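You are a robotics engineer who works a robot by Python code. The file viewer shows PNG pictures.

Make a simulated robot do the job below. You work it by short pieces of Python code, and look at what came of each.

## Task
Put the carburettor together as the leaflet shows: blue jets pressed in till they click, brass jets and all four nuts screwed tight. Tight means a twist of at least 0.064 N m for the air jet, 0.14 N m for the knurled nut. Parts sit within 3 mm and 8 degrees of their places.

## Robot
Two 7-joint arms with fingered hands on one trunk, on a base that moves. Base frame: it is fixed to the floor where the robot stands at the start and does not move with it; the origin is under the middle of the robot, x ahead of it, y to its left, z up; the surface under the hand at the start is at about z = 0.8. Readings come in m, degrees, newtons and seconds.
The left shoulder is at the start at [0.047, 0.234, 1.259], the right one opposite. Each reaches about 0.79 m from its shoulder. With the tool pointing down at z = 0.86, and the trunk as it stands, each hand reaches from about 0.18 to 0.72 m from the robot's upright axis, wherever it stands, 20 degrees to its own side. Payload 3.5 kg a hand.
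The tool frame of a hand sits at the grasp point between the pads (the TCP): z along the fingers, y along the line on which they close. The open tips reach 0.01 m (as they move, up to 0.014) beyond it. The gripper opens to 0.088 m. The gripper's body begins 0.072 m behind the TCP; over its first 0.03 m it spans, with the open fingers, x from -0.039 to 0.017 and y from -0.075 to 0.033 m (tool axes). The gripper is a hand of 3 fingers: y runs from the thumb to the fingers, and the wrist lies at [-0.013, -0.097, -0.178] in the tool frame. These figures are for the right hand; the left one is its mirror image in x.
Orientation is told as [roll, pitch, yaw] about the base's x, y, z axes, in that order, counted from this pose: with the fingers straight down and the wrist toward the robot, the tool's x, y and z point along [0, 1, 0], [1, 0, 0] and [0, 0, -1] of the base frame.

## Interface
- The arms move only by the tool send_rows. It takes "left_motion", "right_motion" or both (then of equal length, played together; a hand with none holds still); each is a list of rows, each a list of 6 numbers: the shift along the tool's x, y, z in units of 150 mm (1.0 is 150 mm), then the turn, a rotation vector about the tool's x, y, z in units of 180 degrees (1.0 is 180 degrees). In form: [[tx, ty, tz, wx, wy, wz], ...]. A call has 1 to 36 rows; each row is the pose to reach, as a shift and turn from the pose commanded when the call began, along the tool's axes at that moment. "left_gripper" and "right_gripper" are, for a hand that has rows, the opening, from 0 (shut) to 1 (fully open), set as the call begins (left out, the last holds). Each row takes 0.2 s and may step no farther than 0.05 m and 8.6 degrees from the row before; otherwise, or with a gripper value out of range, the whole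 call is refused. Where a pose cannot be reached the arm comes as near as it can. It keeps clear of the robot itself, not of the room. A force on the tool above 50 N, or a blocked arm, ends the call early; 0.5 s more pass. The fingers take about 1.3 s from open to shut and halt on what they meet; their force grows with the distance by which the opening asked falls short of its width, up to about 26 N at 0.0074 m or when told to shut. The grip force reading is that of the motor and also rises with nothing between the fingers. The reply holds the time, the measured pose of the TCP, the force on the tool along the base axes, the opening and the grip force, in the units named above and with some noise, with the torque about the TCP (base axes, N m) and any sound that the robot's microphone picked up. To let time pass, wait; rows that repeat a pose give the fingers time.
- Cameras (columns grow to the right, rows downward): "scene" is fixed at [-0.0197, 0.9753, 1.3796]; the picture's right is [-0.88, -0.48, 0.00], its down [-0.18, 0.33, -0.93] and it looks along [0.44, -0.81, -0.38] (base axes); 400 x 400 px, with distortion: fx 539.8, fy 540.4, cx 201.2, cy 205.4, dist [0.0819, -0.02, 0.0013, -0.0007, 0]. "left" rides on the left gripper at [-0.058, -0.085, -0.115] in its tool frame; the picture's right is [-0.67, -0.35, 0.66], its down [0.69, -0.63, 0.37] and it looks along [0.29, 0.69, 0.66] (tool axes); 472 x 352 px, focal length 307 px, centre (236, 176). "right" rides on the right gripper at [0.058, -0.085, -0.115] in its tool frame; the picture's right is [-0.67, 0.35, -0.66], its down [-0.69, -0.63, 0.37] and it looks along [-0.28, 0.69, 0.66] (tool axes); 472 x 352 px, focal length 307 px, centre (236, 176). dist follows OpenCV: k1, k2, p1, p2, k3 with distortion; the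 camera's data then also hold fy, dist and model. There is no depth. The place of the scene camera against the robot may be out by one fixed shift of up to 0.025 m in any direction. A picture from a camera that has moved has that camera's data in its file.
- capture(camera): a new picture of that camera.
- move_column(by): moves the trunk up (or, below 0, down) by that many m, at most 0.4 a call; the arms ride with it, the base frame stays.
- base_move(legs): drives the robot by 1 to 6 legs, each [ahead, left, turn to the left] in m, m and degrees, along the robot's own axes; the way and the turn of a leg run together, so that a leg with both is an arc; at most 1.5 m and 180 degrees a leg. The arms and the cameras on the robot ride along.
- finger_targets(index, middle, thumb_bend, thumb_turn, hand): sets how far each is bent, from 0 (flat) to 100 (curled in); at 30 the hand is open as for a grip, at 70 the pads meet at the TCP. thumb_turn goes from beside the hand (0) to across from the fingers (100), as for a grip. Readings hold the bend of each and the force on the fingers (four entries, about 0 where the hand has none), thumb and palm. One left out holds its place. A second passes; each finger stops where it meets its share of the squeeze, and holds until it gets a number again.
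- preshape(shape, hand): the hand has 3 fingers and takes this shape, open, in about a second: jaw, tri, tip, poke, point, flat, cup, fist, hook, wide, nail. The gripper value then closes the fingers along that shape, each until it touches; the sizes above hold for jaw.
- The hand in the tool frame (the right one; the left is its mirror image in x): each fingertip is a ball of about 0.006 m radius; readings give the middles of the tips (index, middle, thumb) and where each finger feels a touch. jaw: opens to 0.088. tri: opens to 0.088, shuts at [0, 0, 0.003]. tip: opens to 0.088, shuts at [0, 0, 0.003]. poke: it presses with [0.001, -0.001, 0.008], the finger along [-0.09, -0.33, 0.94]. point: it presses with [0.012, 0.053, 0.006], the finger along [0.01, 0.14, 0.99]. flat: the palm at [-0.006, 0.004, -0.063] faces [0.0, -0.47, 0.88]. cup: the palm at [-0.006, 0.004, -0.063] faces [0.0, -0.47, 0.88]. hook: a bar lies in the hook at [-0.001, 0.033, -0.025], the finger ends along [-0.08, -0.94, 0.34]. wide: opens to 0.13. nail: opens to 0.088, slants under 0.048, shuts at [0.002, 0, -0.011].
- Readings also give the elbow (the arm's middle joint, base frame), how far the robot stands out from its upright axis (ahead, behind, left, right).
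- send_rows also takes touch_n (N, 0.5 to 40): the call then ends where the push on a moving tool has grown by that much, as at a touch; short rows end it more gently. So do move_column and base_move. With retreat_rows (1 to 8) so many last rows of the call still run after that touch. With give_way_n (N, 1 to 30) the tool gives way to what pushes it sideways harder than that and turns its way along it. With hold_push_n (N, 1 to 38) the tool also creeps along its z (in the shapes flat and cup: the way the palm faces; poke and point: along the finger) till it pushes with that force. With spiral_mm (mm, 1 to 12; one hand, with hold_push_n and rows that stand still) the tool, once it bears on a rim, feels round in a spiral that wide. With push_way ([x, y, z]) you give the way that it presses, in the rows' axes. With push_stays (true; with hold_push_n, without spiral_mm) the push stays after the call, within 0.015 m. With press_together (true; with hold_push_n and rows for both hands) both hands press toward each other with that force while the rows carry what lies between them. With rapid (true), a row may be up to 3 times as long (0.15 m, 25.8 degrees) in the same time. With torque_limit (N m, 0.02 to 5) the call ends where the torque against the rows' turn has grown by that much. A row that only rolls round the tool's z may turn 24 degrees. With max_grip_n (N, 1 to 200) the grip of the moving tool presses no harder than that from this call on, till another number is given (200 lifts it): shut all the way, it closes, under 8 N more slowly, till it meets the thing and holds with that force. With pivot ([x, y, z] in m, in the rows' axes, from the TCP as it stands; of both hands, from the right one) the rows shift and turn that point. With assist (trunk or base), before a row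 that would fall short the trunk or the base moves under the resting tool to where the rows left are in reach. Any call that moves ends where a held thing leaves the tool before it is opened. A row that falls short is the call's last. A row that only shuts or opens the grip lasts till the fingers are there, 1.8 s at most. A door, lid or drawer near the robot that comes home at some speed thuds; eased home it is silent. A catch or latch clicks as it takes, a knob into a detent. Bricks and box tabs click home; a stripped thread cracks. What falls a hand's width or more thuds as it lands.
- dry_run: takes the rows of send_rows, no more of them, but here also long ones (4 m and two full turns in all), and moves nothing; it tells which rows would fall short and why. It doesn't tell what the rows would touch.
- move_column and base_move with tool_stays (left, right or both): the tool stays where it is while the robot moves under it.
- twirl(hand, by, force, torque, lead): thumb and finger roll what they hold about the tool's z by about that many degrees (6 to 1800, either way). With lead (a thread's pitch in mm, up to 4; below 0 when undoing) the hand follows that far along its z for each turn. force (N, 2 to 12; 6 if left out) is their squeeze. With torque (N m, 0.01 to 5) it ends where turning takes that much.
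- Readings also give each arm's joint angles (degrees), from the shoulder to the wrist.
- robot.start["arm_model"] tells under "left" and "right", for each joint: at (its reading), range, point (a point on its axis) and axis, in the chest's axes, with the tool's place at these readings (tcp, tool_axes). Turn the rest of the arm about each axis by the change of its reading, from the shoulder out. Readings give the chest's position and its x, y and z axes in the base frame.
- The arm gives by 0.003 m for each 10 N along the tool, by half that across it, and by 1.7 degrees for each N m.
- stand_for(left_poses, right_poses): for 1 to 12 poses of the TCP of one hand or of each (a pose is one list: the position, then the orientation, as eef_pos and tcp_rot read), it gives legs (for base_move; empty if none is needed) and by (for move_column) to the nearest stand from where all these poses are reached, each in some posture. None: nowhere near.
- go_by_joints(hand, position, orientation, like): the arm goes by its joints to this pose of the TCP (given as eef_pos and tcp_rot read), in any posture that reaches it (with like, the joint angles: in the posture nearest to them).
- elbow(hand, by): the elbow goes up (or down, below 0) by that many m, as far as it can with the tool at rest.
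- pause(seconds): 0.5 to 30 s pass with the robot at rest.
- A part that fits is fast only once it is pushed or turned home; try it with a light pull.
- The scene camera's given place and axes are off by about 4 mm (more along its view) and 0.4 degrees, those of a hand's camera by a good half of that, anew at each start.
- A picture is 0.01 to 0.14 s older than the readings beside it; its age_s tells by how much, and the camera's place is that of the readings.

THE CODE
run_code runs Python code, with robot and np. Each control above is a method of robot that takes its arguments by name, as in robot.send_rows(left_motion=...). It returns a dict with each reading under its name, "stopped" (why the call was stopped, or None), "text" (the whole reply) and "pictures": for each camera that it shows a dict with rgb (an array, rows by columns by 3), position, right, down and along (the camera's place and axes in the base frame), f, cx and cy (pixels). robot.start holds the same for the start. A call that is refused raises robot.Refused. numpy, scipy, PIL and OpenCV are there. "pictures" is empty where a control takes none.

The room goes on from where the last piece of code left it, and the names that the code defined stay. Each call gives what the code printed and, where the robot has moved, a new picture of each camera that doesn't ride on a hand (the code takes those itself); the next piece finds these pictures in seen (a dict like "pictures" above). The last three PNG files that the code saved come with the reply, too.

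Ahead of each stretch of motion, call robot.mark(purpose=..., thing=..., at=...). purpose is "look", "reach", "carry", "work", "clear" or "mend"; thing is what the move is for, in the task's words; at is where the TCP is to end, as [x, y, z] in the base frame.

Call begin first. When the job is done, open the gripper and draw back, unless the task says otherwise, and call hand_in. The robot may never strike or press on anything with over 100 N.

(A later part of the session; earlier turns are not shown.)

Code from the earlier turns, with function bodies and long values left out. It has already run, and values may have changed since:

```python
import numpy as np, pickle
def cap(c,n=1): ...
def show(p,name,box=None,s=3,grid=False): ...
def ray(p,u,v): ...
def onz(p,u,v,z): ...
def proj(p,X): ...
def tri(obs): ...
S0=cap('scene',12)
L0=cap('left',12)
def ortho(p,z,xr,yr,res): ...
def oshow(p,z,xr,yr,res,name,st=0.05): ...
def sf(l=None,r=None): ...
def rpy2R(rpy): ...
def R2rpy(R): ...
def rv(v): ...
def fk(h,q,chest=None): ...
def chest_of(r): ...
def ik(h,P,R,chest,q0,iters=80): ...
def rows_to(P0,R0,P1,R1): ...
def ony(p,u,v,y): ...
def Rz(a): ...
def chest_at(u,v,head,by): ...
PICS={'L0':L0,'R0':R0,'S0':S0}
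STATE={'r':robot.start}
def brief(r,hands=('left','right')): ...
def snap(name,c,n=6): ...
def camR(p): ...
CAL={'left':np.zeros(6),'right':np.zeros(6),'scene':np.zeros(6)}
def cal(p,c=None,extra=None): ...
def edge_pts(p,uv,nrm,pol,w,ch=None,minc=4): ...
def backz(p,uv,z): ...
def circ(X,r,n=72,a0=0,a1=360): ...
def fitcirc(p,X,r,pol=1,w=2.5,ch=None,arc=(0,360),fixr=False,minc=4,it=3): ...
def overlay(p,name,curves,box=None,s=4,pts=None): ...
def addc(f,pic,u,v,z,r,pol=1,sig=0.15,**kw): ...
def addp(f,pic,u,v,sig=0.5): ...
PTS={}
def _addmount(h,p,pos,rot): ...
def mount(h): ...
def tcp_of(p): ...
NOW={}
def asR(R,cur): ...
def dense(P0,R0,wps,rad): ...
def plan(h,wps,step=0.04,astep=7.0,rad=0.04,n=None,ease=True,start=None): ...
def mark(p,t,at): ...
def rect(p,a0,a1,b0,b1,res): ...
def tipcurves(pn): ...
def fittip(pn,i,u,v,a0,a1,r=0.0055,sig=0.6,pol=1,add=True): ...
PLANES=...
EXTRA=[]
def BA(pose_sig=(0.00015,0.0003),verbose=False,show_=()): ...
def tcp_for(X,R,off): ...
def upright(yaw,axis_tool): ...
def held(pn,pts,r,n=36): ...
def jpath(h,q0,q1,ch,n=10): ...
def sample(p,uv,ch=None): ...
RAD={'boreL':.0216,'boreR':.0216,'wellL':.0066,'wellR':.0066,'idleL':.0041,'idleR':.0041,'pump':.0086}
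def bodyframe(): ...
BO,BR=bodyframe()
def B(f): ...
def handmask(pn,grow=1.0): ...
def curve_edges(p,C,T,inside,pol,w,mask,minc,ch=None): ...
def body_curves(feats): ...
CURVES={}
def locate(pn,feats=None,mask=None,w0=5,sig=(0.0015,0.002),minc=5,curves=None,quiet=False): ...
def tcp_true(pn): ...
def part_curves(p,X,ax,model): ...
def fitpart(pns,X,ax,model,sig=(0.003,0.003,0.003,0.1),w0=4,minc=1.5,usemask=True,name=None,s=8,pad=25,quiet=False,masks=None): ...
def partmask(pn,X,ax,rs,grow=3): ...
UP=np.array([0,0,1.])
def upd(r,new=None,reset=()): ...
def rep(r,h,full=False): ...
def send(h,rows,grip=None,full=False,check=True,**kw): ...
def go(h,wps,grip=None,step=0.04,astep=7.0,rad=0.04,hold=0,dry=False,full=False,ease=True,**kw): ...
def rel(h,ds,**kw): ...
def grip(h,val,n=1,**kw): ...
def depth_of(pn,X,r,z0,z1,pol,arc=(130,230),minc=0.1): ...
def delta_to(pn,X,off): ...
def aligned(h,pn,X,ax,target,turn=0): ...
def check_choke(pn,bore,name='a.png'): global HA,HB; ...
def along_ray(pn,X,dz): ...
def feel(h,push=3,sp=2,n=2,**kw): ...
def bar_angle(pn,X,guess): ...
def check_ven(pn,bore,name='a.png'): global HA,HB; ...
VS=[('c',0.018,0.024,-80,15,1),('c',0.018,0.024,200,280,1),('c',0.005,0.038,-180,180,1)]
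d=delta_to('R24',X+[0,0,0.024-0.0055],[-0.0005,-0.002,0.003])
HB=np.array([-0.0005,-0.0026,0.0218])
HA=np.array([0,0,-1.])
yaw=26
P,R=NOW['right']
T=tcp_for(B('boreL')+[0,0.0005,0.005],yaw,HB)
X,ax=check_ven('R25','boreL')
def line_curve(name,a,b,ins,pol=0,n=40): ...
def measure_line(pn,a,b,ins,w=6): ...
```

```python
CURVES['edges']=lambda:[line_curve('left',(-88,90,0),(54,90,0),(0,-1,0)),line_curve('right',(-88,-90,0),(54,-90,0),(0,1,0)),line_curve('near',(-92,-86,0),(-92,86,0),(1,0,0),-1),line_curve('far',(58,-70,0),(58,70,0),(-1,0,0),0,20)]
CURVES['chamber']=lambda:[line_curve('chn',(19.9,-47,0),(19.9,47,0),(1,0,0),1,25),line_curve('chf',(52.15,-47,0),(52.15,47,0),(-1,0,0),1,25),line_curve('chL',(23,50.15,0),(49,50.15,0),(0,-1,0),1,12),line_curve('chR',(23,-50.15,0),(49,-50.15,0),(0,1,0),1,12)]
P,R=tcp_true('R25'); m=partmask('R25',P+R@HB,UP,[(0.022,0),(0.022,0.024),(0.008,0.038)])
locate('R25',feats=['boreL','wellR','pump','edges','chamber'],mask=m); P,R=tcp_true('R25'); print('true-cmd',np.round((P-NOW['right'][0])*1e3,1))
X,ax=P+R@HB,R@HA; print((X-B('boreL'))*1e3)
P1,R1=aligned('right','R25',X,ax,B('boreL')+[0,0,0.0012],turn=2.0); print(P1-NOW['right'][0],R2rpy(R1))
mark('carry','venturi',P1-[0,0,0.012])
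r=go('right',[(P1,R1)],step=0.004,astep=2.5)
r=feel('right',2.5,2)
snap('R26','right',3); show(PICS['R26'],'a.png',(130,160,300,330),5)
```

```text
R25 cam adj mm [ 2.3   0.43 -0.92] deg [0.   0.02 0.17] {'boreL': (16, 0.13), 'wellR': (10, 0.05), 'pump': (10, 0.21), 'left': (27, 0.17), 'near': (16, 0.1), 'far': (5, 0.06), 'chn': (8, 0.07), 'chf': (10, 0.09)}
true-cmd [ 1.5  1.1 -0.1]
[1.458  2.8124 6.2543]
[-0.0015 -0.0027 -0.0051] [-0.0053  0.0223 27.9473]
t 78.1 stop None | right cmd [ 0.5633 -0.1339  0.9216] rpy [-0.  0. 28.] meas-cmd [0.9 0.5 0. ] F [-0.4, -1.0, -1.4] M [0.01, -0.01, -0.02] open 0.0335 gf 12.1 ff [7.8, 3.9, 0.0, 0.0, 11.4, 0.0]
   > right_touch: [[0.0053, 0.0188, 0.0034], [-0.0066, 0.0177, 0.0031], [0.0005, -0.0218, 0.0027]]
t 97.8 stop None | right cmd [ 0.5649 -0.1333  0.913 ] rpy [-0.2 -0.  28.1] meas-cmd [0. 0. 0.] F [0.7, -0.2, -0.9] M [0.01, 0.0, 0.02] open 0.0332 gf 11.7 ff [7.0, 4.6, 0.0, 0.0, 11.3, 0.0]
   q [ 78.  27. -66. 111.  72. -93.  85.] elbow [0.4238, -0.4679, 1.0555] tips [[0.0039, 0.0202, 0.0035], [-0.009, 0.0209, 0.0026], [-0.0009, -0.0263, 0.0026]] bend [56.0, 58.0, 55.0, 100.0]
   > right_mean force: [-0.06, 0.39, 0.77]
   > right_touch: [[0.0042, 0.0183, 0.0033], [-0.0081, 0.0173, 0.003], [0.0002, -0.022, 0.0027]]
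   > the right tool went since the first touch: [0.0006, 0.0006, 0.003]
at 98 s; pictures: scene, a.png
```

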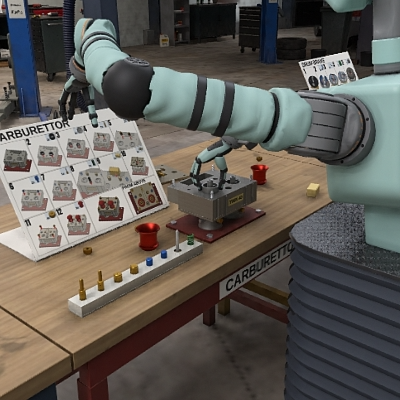

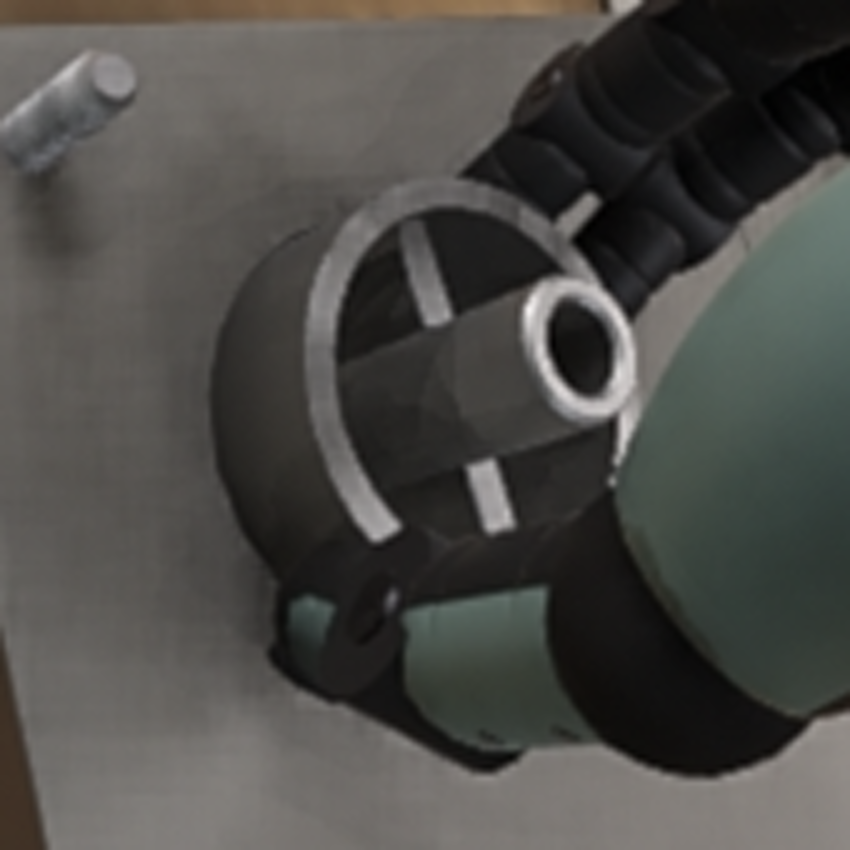

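```python
mark('clear','venturi',NOW['right'][0])
r=grip('right',0.62)
snap('R27','right',4); locate('R27',feats=['wellR','pump','edges','chamber'],quiet=False)
X,ax=fitpart('R27',B('boreL')-[0,0,0.024],UP,VS,sig=(0.0005,0.0005,0.004,0.02),usemask=False,name='a.png',w0=5,s=6); print((X-B('boreL'))*1e3,bar_angle('R27',X+ax*0.022,78))
# rack
for nm,o in {'tube1':[(L0,221.3,336),(S0,80.3,278.6)],'tube2':[(L0,241,327.5),(S0,99.3,270)],'blue1':[(L0,313.3,299.5),(S0,148.7,258.5)],'blue2':[(L0,337.5,289),(S0,163.2,251.2)],'pist':[(L0,354.5,273.5),(S0,176.3,229.8)],'spring':[(L0,391,263.5),(S0,190,235.3)]}.items():
    X,e=tri([(cal(p),u,v) for p,u,v in o]); PTS[nm]=X; print(nm,X,BR.T@(X-BO)*1e3,e)
show(PICS['L0'],'b.png',(210,255,430,352),6,grid=10)
```

```text
t 99.0 stop None | right cmd [ 0.5649 -0.1333  0.9131] rpy [-0.2 -0.  28.1] meas-cmd [0.1 0.  0.1] F [-0.3, 0.1, -0.3] M [0.03, 0.0, 0.0] open 0.0542 gf 0.0 ff [0.0, 0.0, 0.0, 0.0, 0.0, 0.0]
   q [ 78.  27. -66. 111.  72. -93.  85.] elbow [0.4238, -0.4679, 1.0555] tips [[0.0057, 0.0325, 0.0037], [-0.01, 0.0328, 0.0034], [-0.0006, -0.0339, 0.0026]] bend [46.0, 46.0, 45.0, 100.0]
   > right_mean force: [0.08, 0.07, -0.3]
R27 cam adj mm [ 0.24  0.6  -0.42] deg [0.06 0.08 0.03] {'wellR': (8, 0.04), 'pump': (12, 0.22), 'left': (23, 0.1), 'near': (17, 0.07), 'far': (6, 0.08), 'chn': (7, 0.11), 'chf': (11, 0.05)}
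part [ 0.5621 -0.1342  0.8741] tilt [ 0.12 -0.08] sd [0.31 0.19 0.37] [0.35 0.31] [(15, -0.03), (13, -0.02), (28, -0.02)]
[ -0.2106   0.0478 -25.2043] (np.float64(22.711547134079197), np.float64(78.0), np.float64(-0.002))
tube1 [0.599  0.3042 0.8644] [-102.177   481.5421  -34.9115] [array([-0.6, -0.5]), array([0.6, 0.4])]
tube2 [0.5898 0.2606 0.8633] [-102.1148  437.0114  -36.0807] [array([-0.8, -0.6]), array([0.7, 0.4])]
blue1 [0.564  0.1349 0.8362] [-101.2355  308.5955  -63.1082] [array([-0.2, -0.1]), array([0.1, 0.1])]
blue2 [0.5547 0.0931 0.8368] [-101.6159  265.7861  -62.5879] [array([-0.2, -0.1]), array([0.1, 0. ])]
pist [0.5461 0.0506 0.8718] [-101.2611  222.4941  -27.5397] [array([-0.6, -0.4]), array([0.3, 0.1])]
spring [0.537  0.0087 0.8434] [-101.4638  179.6056  -55.9549] [array([0.1, 0.1]), array([-0.1, -0. ])]
at 99 s; pictures: scene, a.png, b.png
```

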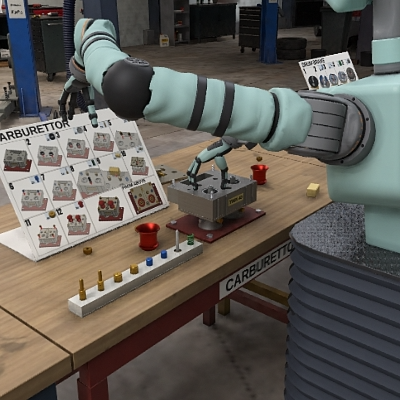

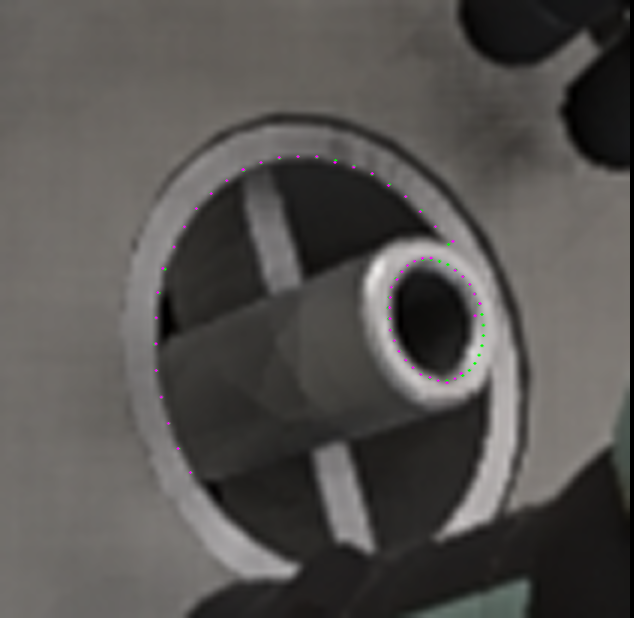

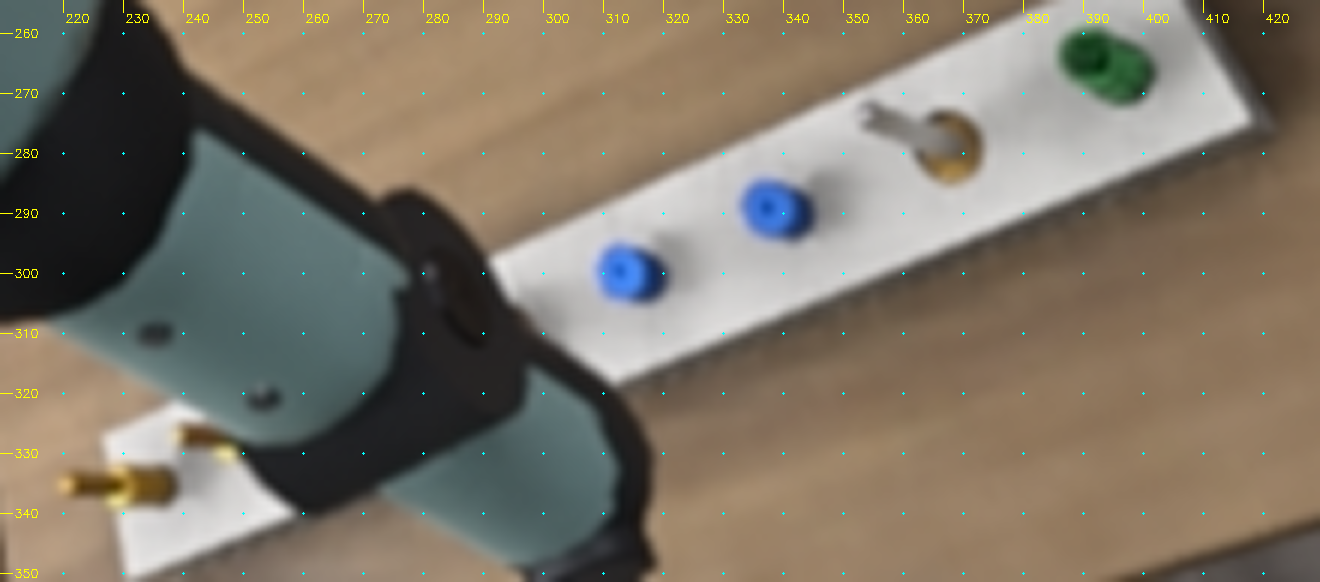

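```python
def simpath(h,wps,q=None,start=None,every=3,ch=None,**kw):
    r=STATE['r']; ch=ch or chest_of(r); q=np.array(r[h+'_joint angles']) if q is None else q
    P0,R0=NOW[h] if start is None else start
    rows=plan(h,wps,start=(P0,R0),**kw)
    for i,w in enumerate(rows):
        w=np.array(w); P=P0+R0@w[:3]*0.15; R=R0@rv(w[3:]*np.pi); q,e=ik(h,P,R,ch,q)
        if i%every==0 or i==len(rows)-1: print(i,np.round(P,3),np.round(q),round(e,3),'elb',np.round(fk(h,q,ch)[2][3],2))
    return q,(P,R)
def fakecam(h,P,R):
    t,Rm=mount(h); Rc=R@Rm; return dict(position=P+R@t,right=Rc[:,0],down=Rc[:,1],along=Rc[:,2],f=307.3,cx=236.,cy=176.)
RK=lambda v,z:B((-101.5,v,0))*[1,1,0]+[0,0,z]
for P,y in [([0.53,-0.40,0.98],50),([0.54,-0.39,0.97],45),([0.56,-0.39,0.97],55)]:
    c=fakecam('right',np.array(P),rpy2R([0,0,y])); print(P,y,{f:np.round(proj(c,B(f))[0]).tolist() for f in ['idleL','wellL','wellR','idleR','pump','boreR']},np.linalg.norm(c['position']-B('wellR')))
q,s=simpath('left',[(RK(480.6,0.96),-12),(RK(480.6,0.84),-12)])
q,s=simpath('left',[(RK(480.6,0.98),-12),(B('wellR')+[0,0,0.08],-40),(B('wellR')+[0,0,0.02],-40)],q,s)
print(go('left',[(RK(480.6,0.96),-12),(RK(480.6,0.84),-12),(RK(480.6,0.98),-12),(B('wellR')+[0,0,0.08],-40)],dry=True,step=0.048)[:0])
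```

```text
[0.53, -0.4, 0.98] 50 {'idleL': [198.0, 10.0], 'wellL': [196.0, 33.0], 'wellR': [193.0, 73.0], 'idleR': [190.0, 103.0], 'pump': [133.0, 12.0], 'boreR': [148.0, 58.0]} 0.32929741508135074
[0.54, -0.39, 0.97] 45 {'idleL': [178.0, -8.0], 'wellL': [177.0, 17.0], 'wellR': [177.0, 63.0], 'idleR': [177.0, 97.0], 'pump': [106.0, -3.0], 'boreR': [126.0, 49.0]} 0.30761754075523734
[0.56, -0.39, 0.97] 55 {'idleL': [200.0, 11.0], 'wellL': [195.0, 33.0], 'wellR': [187.0, 73.0], 'idleR': [180.0, 104.0], 'pump': [127.0, 5.0], 'boreR': [137.0, 52.0]} 0.30736932583971394
0 [0.783 0.059 1.085] [ 95.  78. -70.  90. 104. -78.  58.] 0.0 elb [0.48 0.28 1.22]
3 [0.722 0.141 1.043] [ 85.  97. -70. 107. 102. -67.  53.] 0.0 elb [0.4  0.35 1.22]
6 [0.66  0.223 1.001] [ 75. 115. -75. 116. 102. -48.  39.] 0.0 elb [0.31 0.37 1.24]
9 [0.603 0.298 0.949] [ 70. 125. -88. 118. 106. -28.  15.] 0.0 elb [0.26 0.37 1.26]
12 [0.599 0.303 0.849] [ 64. 115. -99. 113.  67. -10.  41.] 0.0 elb [0.31 0.38 1.23]
13 [0.599 0.303 0.84 ] [  65.  113. -101.  112.   58.   -9.   49.] 0.0 elb [0.31 0.38 1.23]
0 [0.599 0.303 0.854] [ 64. 115. -98. 113.  69. -10.  39.] 0.0 elb [0.31 0.38 1.23]
3 [0.599 0.297 0.966] [ 70. 128. -86. 119. 110. -30.  14.] 0.0 elb [0.25 0.37 1.27]
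6 [0.598 0.187 0.98 ] [ 69. 122. -73. 131.  92. -40.  44.] 0.0 elb [0.28 0.37 1.26]
9 [0.596 0.073 0.98 ] [ 73. 104. -66. 138.  84. -59.  69.] 0.0 elb [0.36 0.36 1.22]
12 [ 0.595 -0.041  0.98 ] [ 80.  80. -66. 135.  83. -77.  85.] 0.0 elb [0.47 0.3  1.18]
15 [ 0.593 -0.155  0.979] [ 88.  57. -70. 124.  84. -86.  92.] 0.0 elb [0.53 0.2  1.16]
18 [ 0.592 -0.218  0.929] [ 85.  43. -73. 114.  75. -84.  91.] 0.0 elb [0.55 0.14 1.12]
19 [ 0.592 -0.218  0.919] [ 84.  43. -74. 114.  73. -83.  91.] 0.0 elb [0.55 0.14 1.12]
24 left hand would fall short: row 22, 23, 24 (row 22: the arm would meet the other arm; short by 0.029 m and 2.0 degrees; the last pose is in reach with the trunk moved by -0.1 m; with assist the robot looks for a place from which the rows are in reach)
at 99 s; pictures: scene
```

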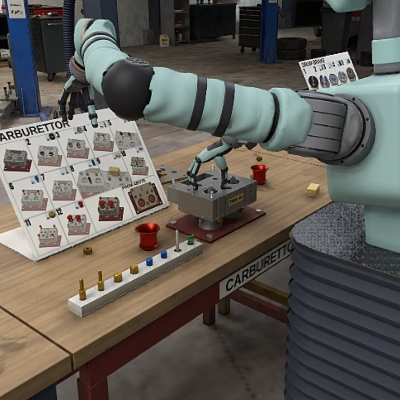

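```python
P,R=NOW['right']; PARK=np.array([0.555,-0.39,0.965])
mark('clear','venturi',PARK)
r=go('right',[(P+[0,0,0.06],R),(PARK,58)],rad=0.035,full=True)
snap('R28','right',6); locate('R28',feats=['wellL','wellR','idleL','idleR','pump','edges','chamber'])
G=RK(480.6,0.835)
mark('reach','brass emulsion tube',G)
r=go('left',[(G+[0,0,0.13],-35),(G+[0,0,0.052],-35)],grip=0.4,rad=0.06,full=True)
snap('L4','left',8); show(PICS['L4'],'a.png',s=3,grid=20); show(PICS['R28'],'b.png',s=3,grid=20)
```

```text
t 101.9 stop None | right cmd [ 0.5552 -0.3905  0.9646] rpy [ 0.1 -0.  57.9] meas-cmd [ 0.3 -0.7 -0.6] F [0.6, -0.2, 0.0] M [0.01, 0.01, 0.0] open 0.0549 gf 0.0 ff [0.0, 0.0, 0.0, 0.0, 0.1, 0.0]
   q [ 58.  67. -38. 112. 117. -78.   4.] elbow [0.2787, -0.6402, 1.0902] tips [[0.0057, 0.0325, 0.0037], [-0.0102, 0.0334, 0.0026], [-0.0002, -0.034, 0.0026]] bend [45.0, 46.0, 45.0, 99.0]
R28 cam adj mm [-0.43  1.53  2.1 ] deg [-0.03 -0.09  0.13] {'wellL': (30, 0.07), 'wellR': (30, 0.07), 'idleL': (30, 0.1), 'idleR': (30, 0.06), 'pump': (30, 0.1), 'left': (12, 0.1), 'right': (40, 0.07), 'near': (17, 0.09), 'far': (8, 0.85), 'chn': (25, 0.15), 'chf': (25, 0.17), 'chL': (12, 0.08), 'chR': (12, 0.04)}
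   !! off command by [-0.002  -0.0002 -0.0046]
t 104.6 stop None | left cmd [0.5974 0.3029 0.8824] rpy [ -0.2   0.1 -35.1] meas-cmd [0. 0. 0.] F [0.2, -0.8, -0.3] M [0.0, 0.0, 0.03] open 0.0353 gf 0.1 ff [0.0, 0.0, 0.0, 0.0, 0.1, 0.0]
   q [  69.  117. -100.  106.  157.  -26.  -58.] elbow [0.2949, 0.3743, 1.2371] tips [[-0.0048, 0.0237, 0.0036], [0.0087, 0.0229, 0.0039], [0.0003, -0.0241, 0.0015]] bend [54.0, 54.0, 54.0, 100.0]
at 105 s; pictures: scene, a.png, b.png
```

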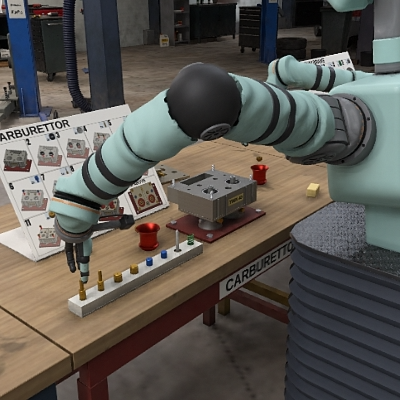

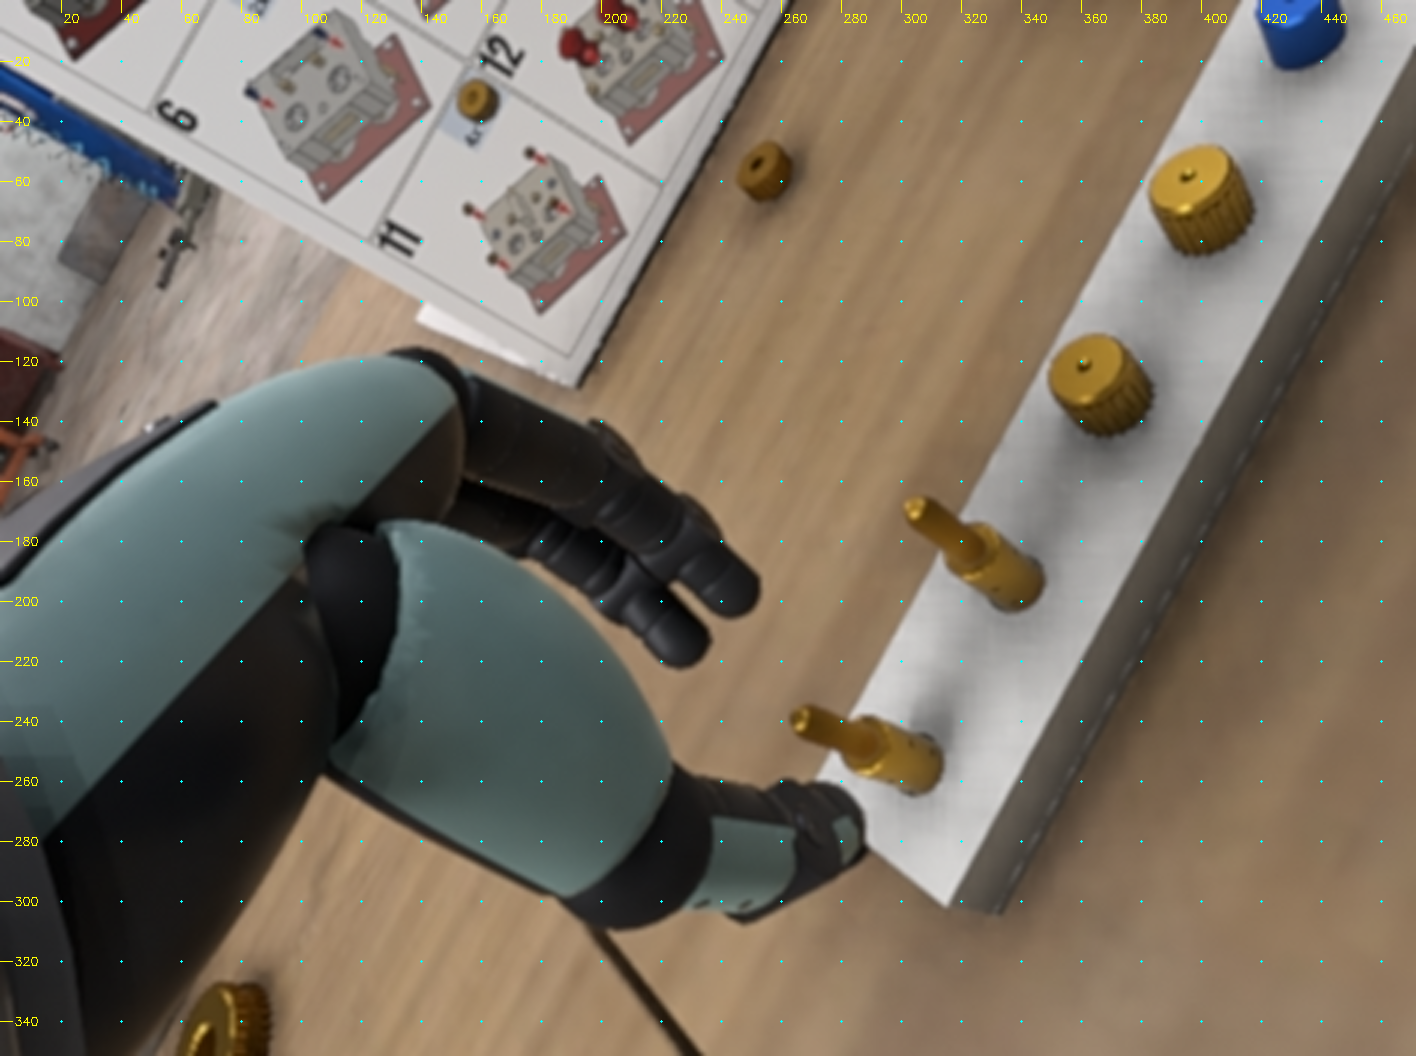

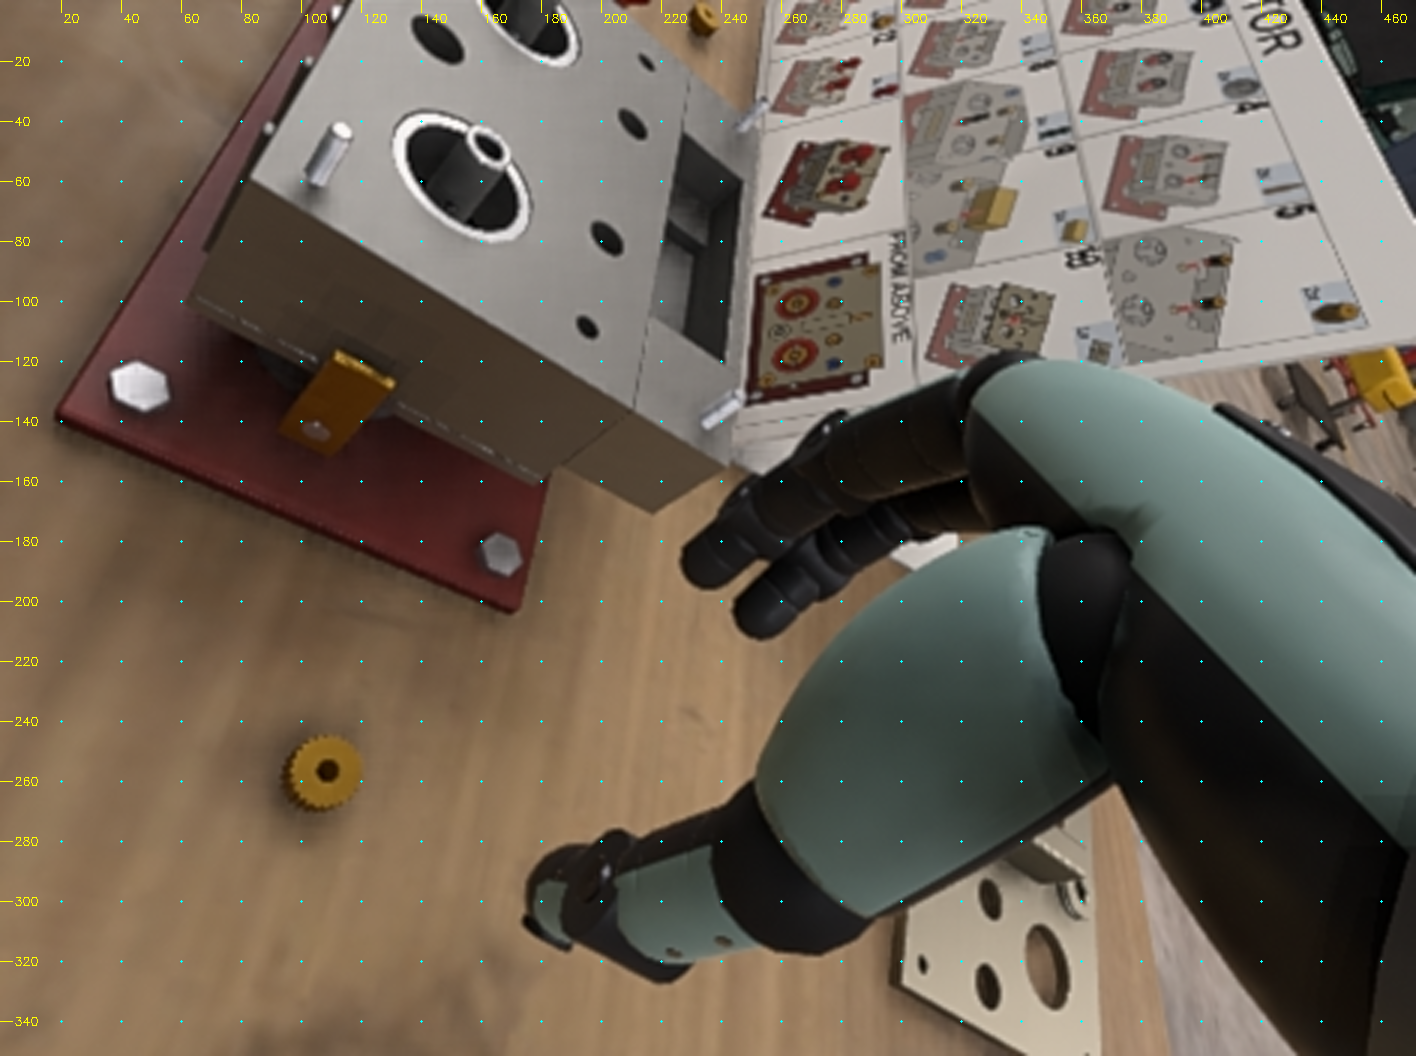

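```python
print(STATE['r']['text'])
show(PICS['L4'],'a.png',(250,150,370,310),9,grid=10); show(PICS['L4'],'b.png',(335,0,472,155),9,grid=10)
```

```text
time: 104.6
left_eef_pos: [0.5971, 0.3038, 0.8822]
left_tcp_rot: [-0.2, 0.1, -35.1]
left_contact_force: [0.2, -0.8, -0.3]
left_moment: [0.0, 0.0, 0.03]
left_opening: 0.0353
left_gripper_force: 0.1
left_shape: jaw
left_bend: [54.0, 54.0, 54.0, 100.0]
left_finger forces: [0.0, 0.0, 0.0, 0.0, 0.1, 0.0]
left_fingertips: [[-0.0048, 0.0237, 0.0036], [0.0087, 0.0229, 0.0039], [0.0003, -0.0241, 0.0015]]
left_joint angles: [69.2, 116.7, -99.9, 105.7, 156.7, -26.4, -57.7]
left_elbow: [0.2949, 0.3743, 1.2371]
right_eef_pos: [0.5563, -0.388, 0.9637]
right_tcp_rot: [0.4, -0.1, 57.6]
right_contact_force: [0.4, -0.7, -0.4]
right_moment: [0.0, 0.02, 0.03]
right_opening: 0.0549
right_gripper_force: 0.1
right_shape: jaw
right_bend: [45.0, 46.0, 45.0, 99.0]
right_finger forces: [0.0, 0.1, 0.0, 0.1, 0.0, 0.0]
right_fingertips: [[0.0057, 0.0325, 0.0037], [-0.0102, 0.0334, 0.0026], [-0.0002, -0.034, 0.0026]]
right_joint angles: [58.1, 66.7, -38.7, 111.3, 116.5, -78.3, 4.1]
right_elbow: [0.2784, -0.6381, 1.0888]
left joints allow a turn about the tool's z of: [10.0, -10.0]
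trunk travel left (down, up): [-0.216, 0.238]
robot x, y, heading: [0.1268, -0.1248, -11.4]
stands out: [0.513, 0.253, 0.627, 0.545]
chest position: [0.1427, -0.1269, 1.1389]
chest axes: [[0.968, -0.199, -0.1527], [0.2012, 0.9795, -0.0007], [0.1498, -0.03, 0.9883]]
at 105 s; pictures: a.png, b.png
```

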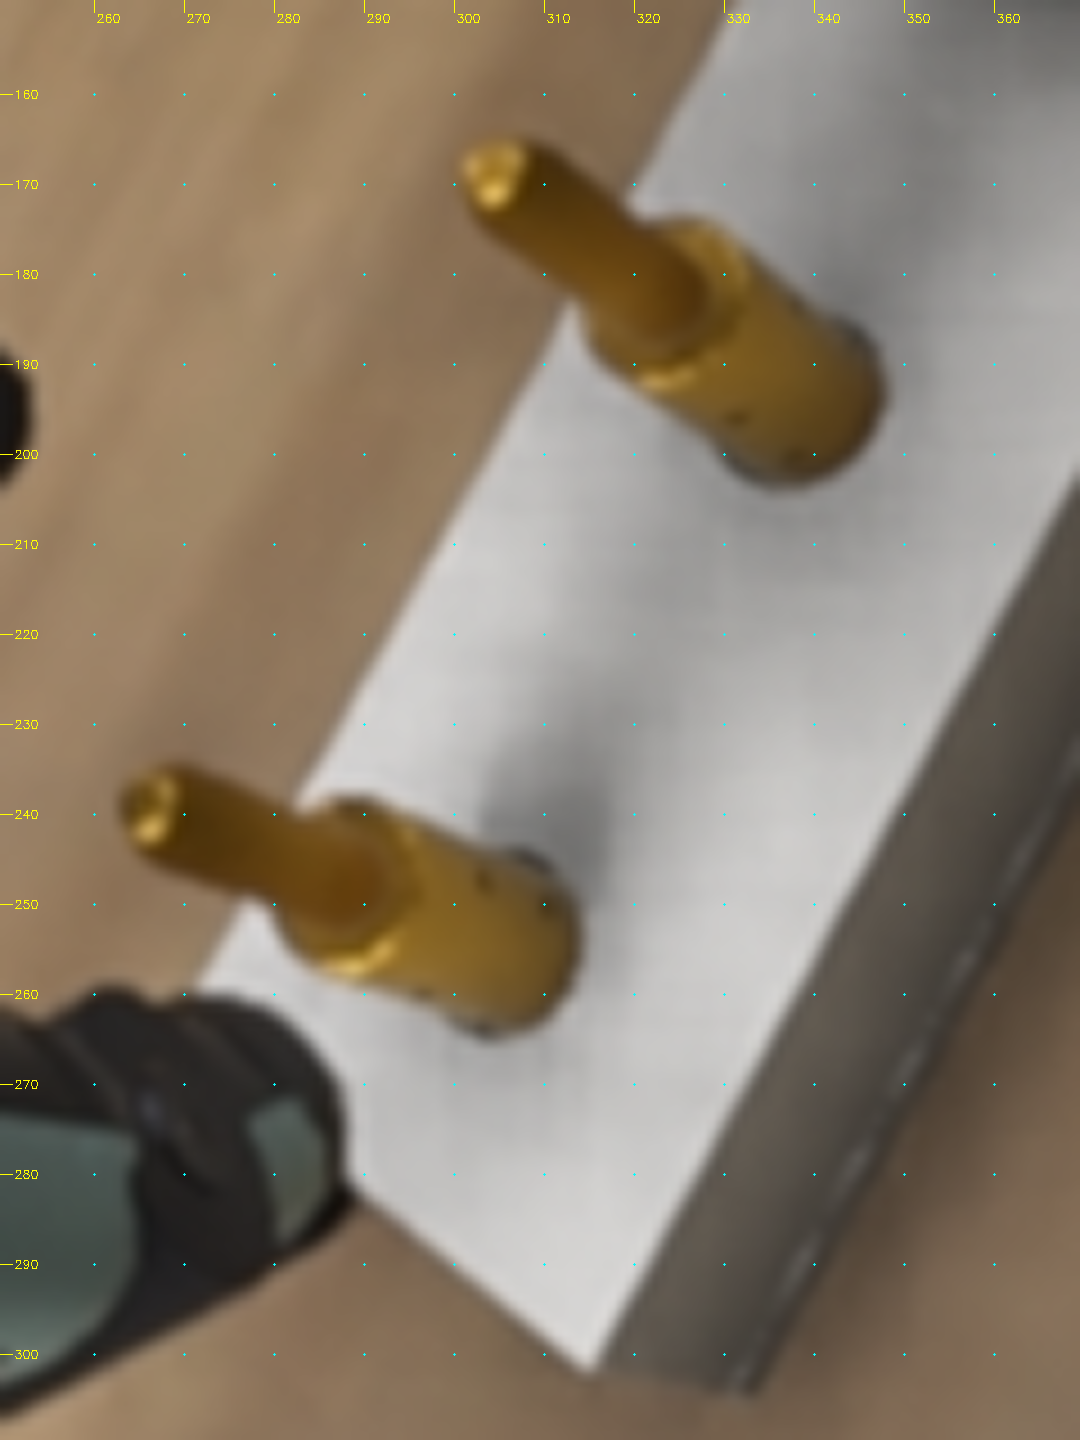

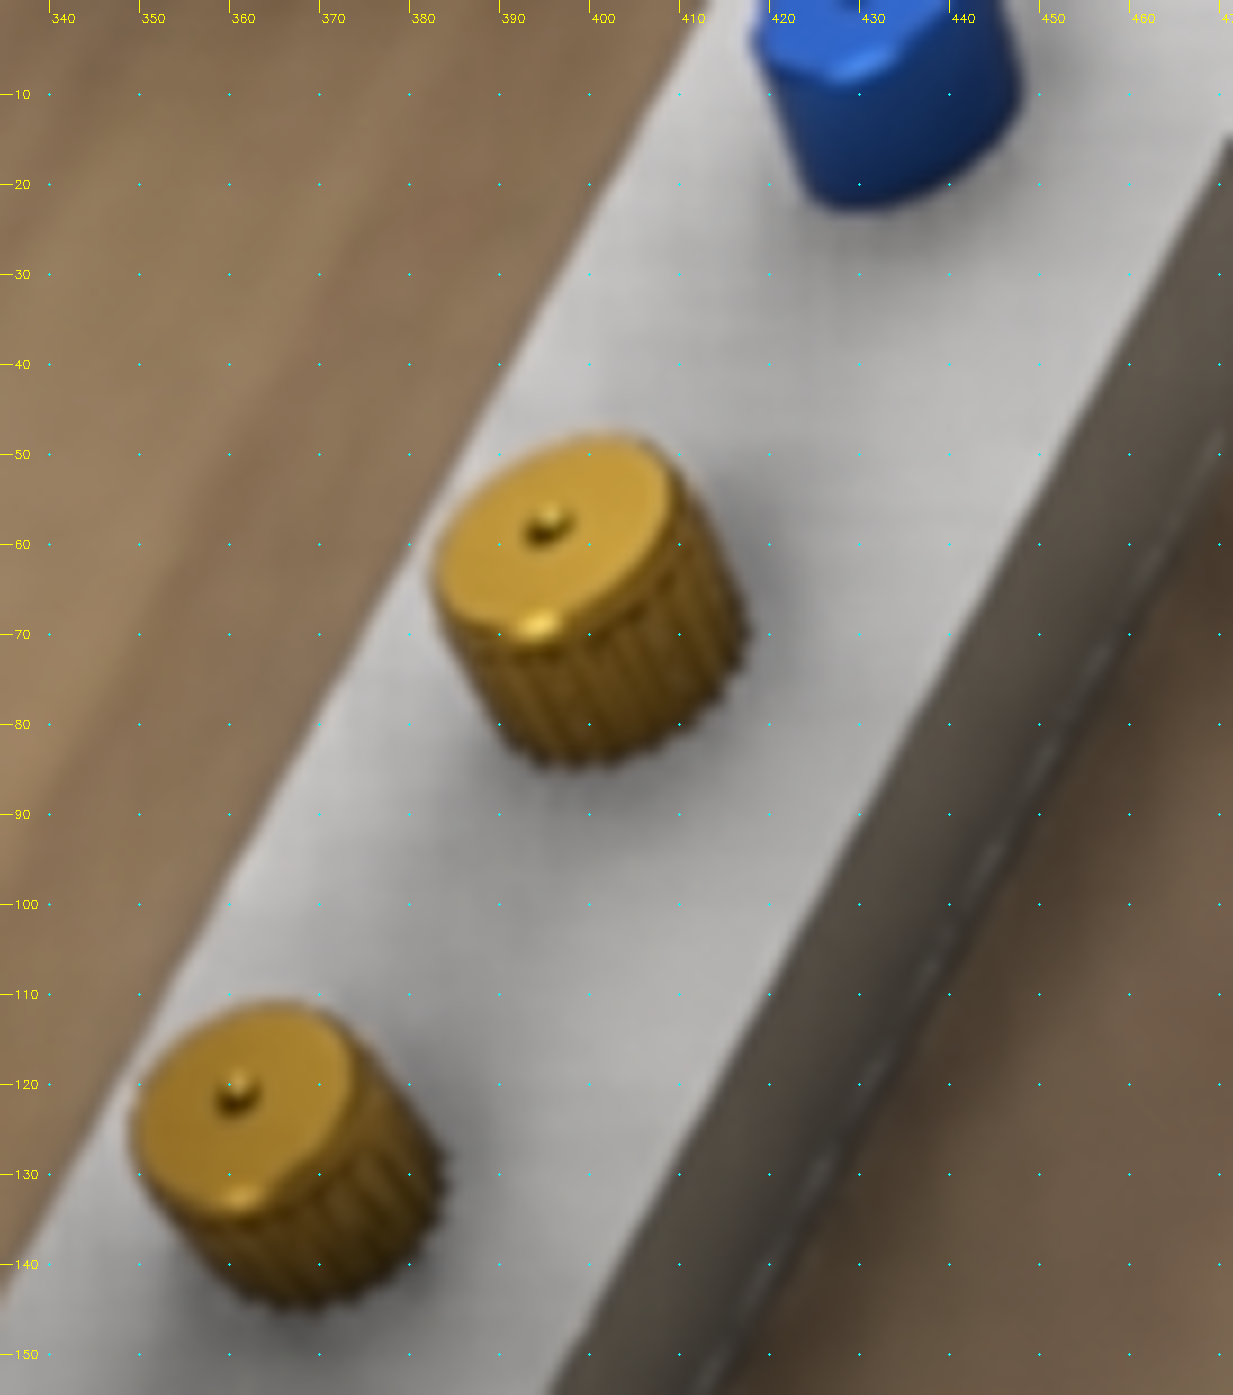

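```python
for a in [('rackNL','L4',314.7,302.2),('rackNL','L0',230.8,351.2),('rackNL','S0',81.5,306.5),('rackFL','L0',226.5,327.3),('rackFL','S0',67.3,299.2),('rackFR','L0',402.3,247.0),('rackFR','R25',43.2,128.5),
 ('tube1','L4',266,239),('tube1','L0',220.6,335.6),('tube1','S0',80.3,278.8),('tube2','L4',304.4,168.7),('tube2','L0',240,327),('tube2','S0',99.3,270.2),
 ('air1','L4',361,121.5),('air1','S0',117.3,274),('air2','L4',395.3,58.3),('air2','S0',133.3,266),('blue1','L4',428.8,-0.5),('blue1','L0',312.8,299.5),('blue1','S0',148.7,258.5),('blue2','L0',337.3,289),('blue2','S0',163.2,251.2),
 ('pist','L0',354.5,273.5),('pist','S0',176.3,229.8),('spring','L0',391,263.5),('spring','S0',190,235.3),('nut1','L4',252,54.3),('nut1','R25',162.3,9),('nut2','R25',199,124.3),('leafBL','L4',192.5,129),('nut3','R28',108.8,256.3)]:
    addp(*a,sig=0.5)
for pn in ['R25','R28']:
    for f in ['boreL','wellR','pump','idleL']: addp(f,pn,*proj(cal(pn),B(f))[0],sig=0.15)
EXTRA[:]=[lambda D:np.concatenate([(D[f]-B(f))/0.00005 for f in RAD])]
PLANES+= [['rackNL','rackFL','rackFR','rackc2'],['tube1','tube2'],['air1','air2'],['blue1','blue2']]
fittip('L4',0,243.5,196,-50,110); fittip('L4',1,226.5,212.5,-40,120)
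old={k:v.copy() for k,v in CAL.items()}
BA(pose_sig=(0.0008,0.0015))
for f in ['rackNL','rackFL','rackFR','rackc2','tube1','tube2','air1','air2','blue1','blue2','pist','spring','nut1','nut2','nut3']: print(f,PTS[f],np.round(BR.T@(PTS[f]-BO)*1e3,1))
print(camR(PICS['L4'])@PICS['L4']['adj'][:3]*1e3)
```

```text
L4 0 uv 243.29 195.9 r 0.00565 med 0.09 40 pred [242.9457 195.4835]
L4 1 uv 226.31 212.5 r 0.0058 med 0.11 40 pred [227.574  212.5978]
cost 111.4 dof 253 tipoff [ 0.18 -0.02  0.36]
left [ 0.77 -1.51 -0.54] [-0.185 -0.027  0.051] +- [0.47 0.39 0.51]
right [-1.71 -2.14 -0.48] [-0.105  0.101  0.275] +- [0.35 0.35 0.38]
adj {'R25': 2.4, 'R28': 2.5}
rackNL [0.5834 0.3262 0.8244] [-122.   499.8  -74.9]
rackFL [0.6228 0.3183 0.8244] [-81.8 500.2 -74.9]
rackFR [ 0.5514 -0.0147  0.8244] [-82.4 159.7 -74.9]
rackc2 [ 0.513  -0.0062  0.8244] [-121.8  160.   -74.9]
tube1 [0.5993 0.3027 0.8654] [-101.6  480.1  -34. ]
tube2 [0.5902 0.2605 0.8653] [-101.7  437.   -34. ]
air1 [0.5832 0.2165 0.8363] [-99.4 392.5 -63. ]
air2 [0.5742 0.1736 0.8363] [-99.3 348.6 -63. ]
blue1 [0.5642 0.1349 0.8375] [-101.1  308.7  -61.8]
blue2 [0.5547 0.0929 0.8375] [-101.6  265.6  -61.8]
pist [0.5456 0.0502 0.8723] [-101.6  222.   -27. ]
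spring [0.537  0.0086 0.8441] [-101.4  179.5  -55.2]
nut1 [0.7426 0.1209 0.8129] [ 76.4 332.1 -86.4]
nut2 [ 0.7074 -0.0306  0.8129] [ 73.4 176.5 -86.4]
nut3 [ 0.5528 -0.3712  0.8129] [  -7.1 -188.8  -86.4]
[-0.5602  0.6679 -0.2454]
at 105 s; pictures: none, as the robot has not moved
```

```python
ZR=0.8244; p=cal('L4')
def fitrad(pn,X,ax,r,h0,h1,pol=0,ch=None,w=2.5,minc=1.5):
    p=cal(pn); out=[]
    for sd in (-1,1):
        C,T,ins,_,_=part_curves(p,X,ax,[('s',r,h0,h1,sd,pol)])[0]; e,ii,n=curve_edges(p,C,T,ins,pol,w,None,minc,ch)
        out.append(round(r*1e3+float(np.median(((e-proj(p,C[ii]))*n).sum(1)))*np.linalg.norm(C.mean(0)-p['position'])/p['f']*1e3,2) if len(ii) else None)
    return out
BLUE=(0,0,1.)
for t,uv in [('tube1',(305.3,254.3)),('tube2',(338.3,194.3))]:
    o=fitcirc('L4',onz(p,*uv,ZR),0.006,arc=(110,290),ch=BLUE); print(t,'hole',o['X'],o['r'],BR.T@(o['X']-BO)*1e3)
    ax=PTS[t]-o['X']; ax/=np.linalg.norm(ax); print(np.degrees(ax[:2]),'thick',fitrad('L4',o['X'],ax,0.0055,0.008,0.016,1,BLUE),'thin',fitrad('L4',o['X'],ax,0.003,0.03,0.038,1,BLUE))
X=fitcirc('L4',onz(p,305.3,254.3,ZR),0.006,arc=(110,290),ch=BLUE)['X']
cs=[]
for t in ['tube1','tube2']:
    X=PTS[t]*[1,1,0]+[0,0,ZR]; cs+=[circ(X,0.006,24),circ(X+[0,0,0.019],0.0055,24),circ(X+[0,0,0.041],0.002,12)]
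overlay('L4','a.png',cs,box=(250,150,370,280),s=9)
cs=[]
for v in [394,351]:
    X=B((-101.8,v,0))*[1,1,0]+[0,0,ZR]; cs+=[circ(X,0.0082,24),circ(X+[0,0,0.014],0.008,24),circ(X+[0,0,0.014],0.0002,3)]
X=B((-101.8,308,0))*[1,1,0]+[0,0,ZR]; cs+=[circ(X,0.007,24),circ(X+[0,0,0.014],0.007,24)]
overlay('L4','b.png',cs,box=(335,0,472,155),s=8)
```

```text
tube1 hole [0.5991 0.3027 0.8244] 0.006742858881050394 [-101.7772  480.06    -74.9415]
[0.2443 0.062 ] thick [np.float64(5.96), np.float64(5.92)] thin [np.float64(3.36), np.float64(3.43)]
tube2 hole [0.59   0.2607 0.8244] 0.006705072524910396 [-101.897   437.1019  -74.9415]
[ 0.2535 -0.2242] thick [np.float64(5.97), np.float64(6.01)] thin [np.float64(3.39), np.float64(3.4)]
at 105 s; pictures: a.png, b.png
```

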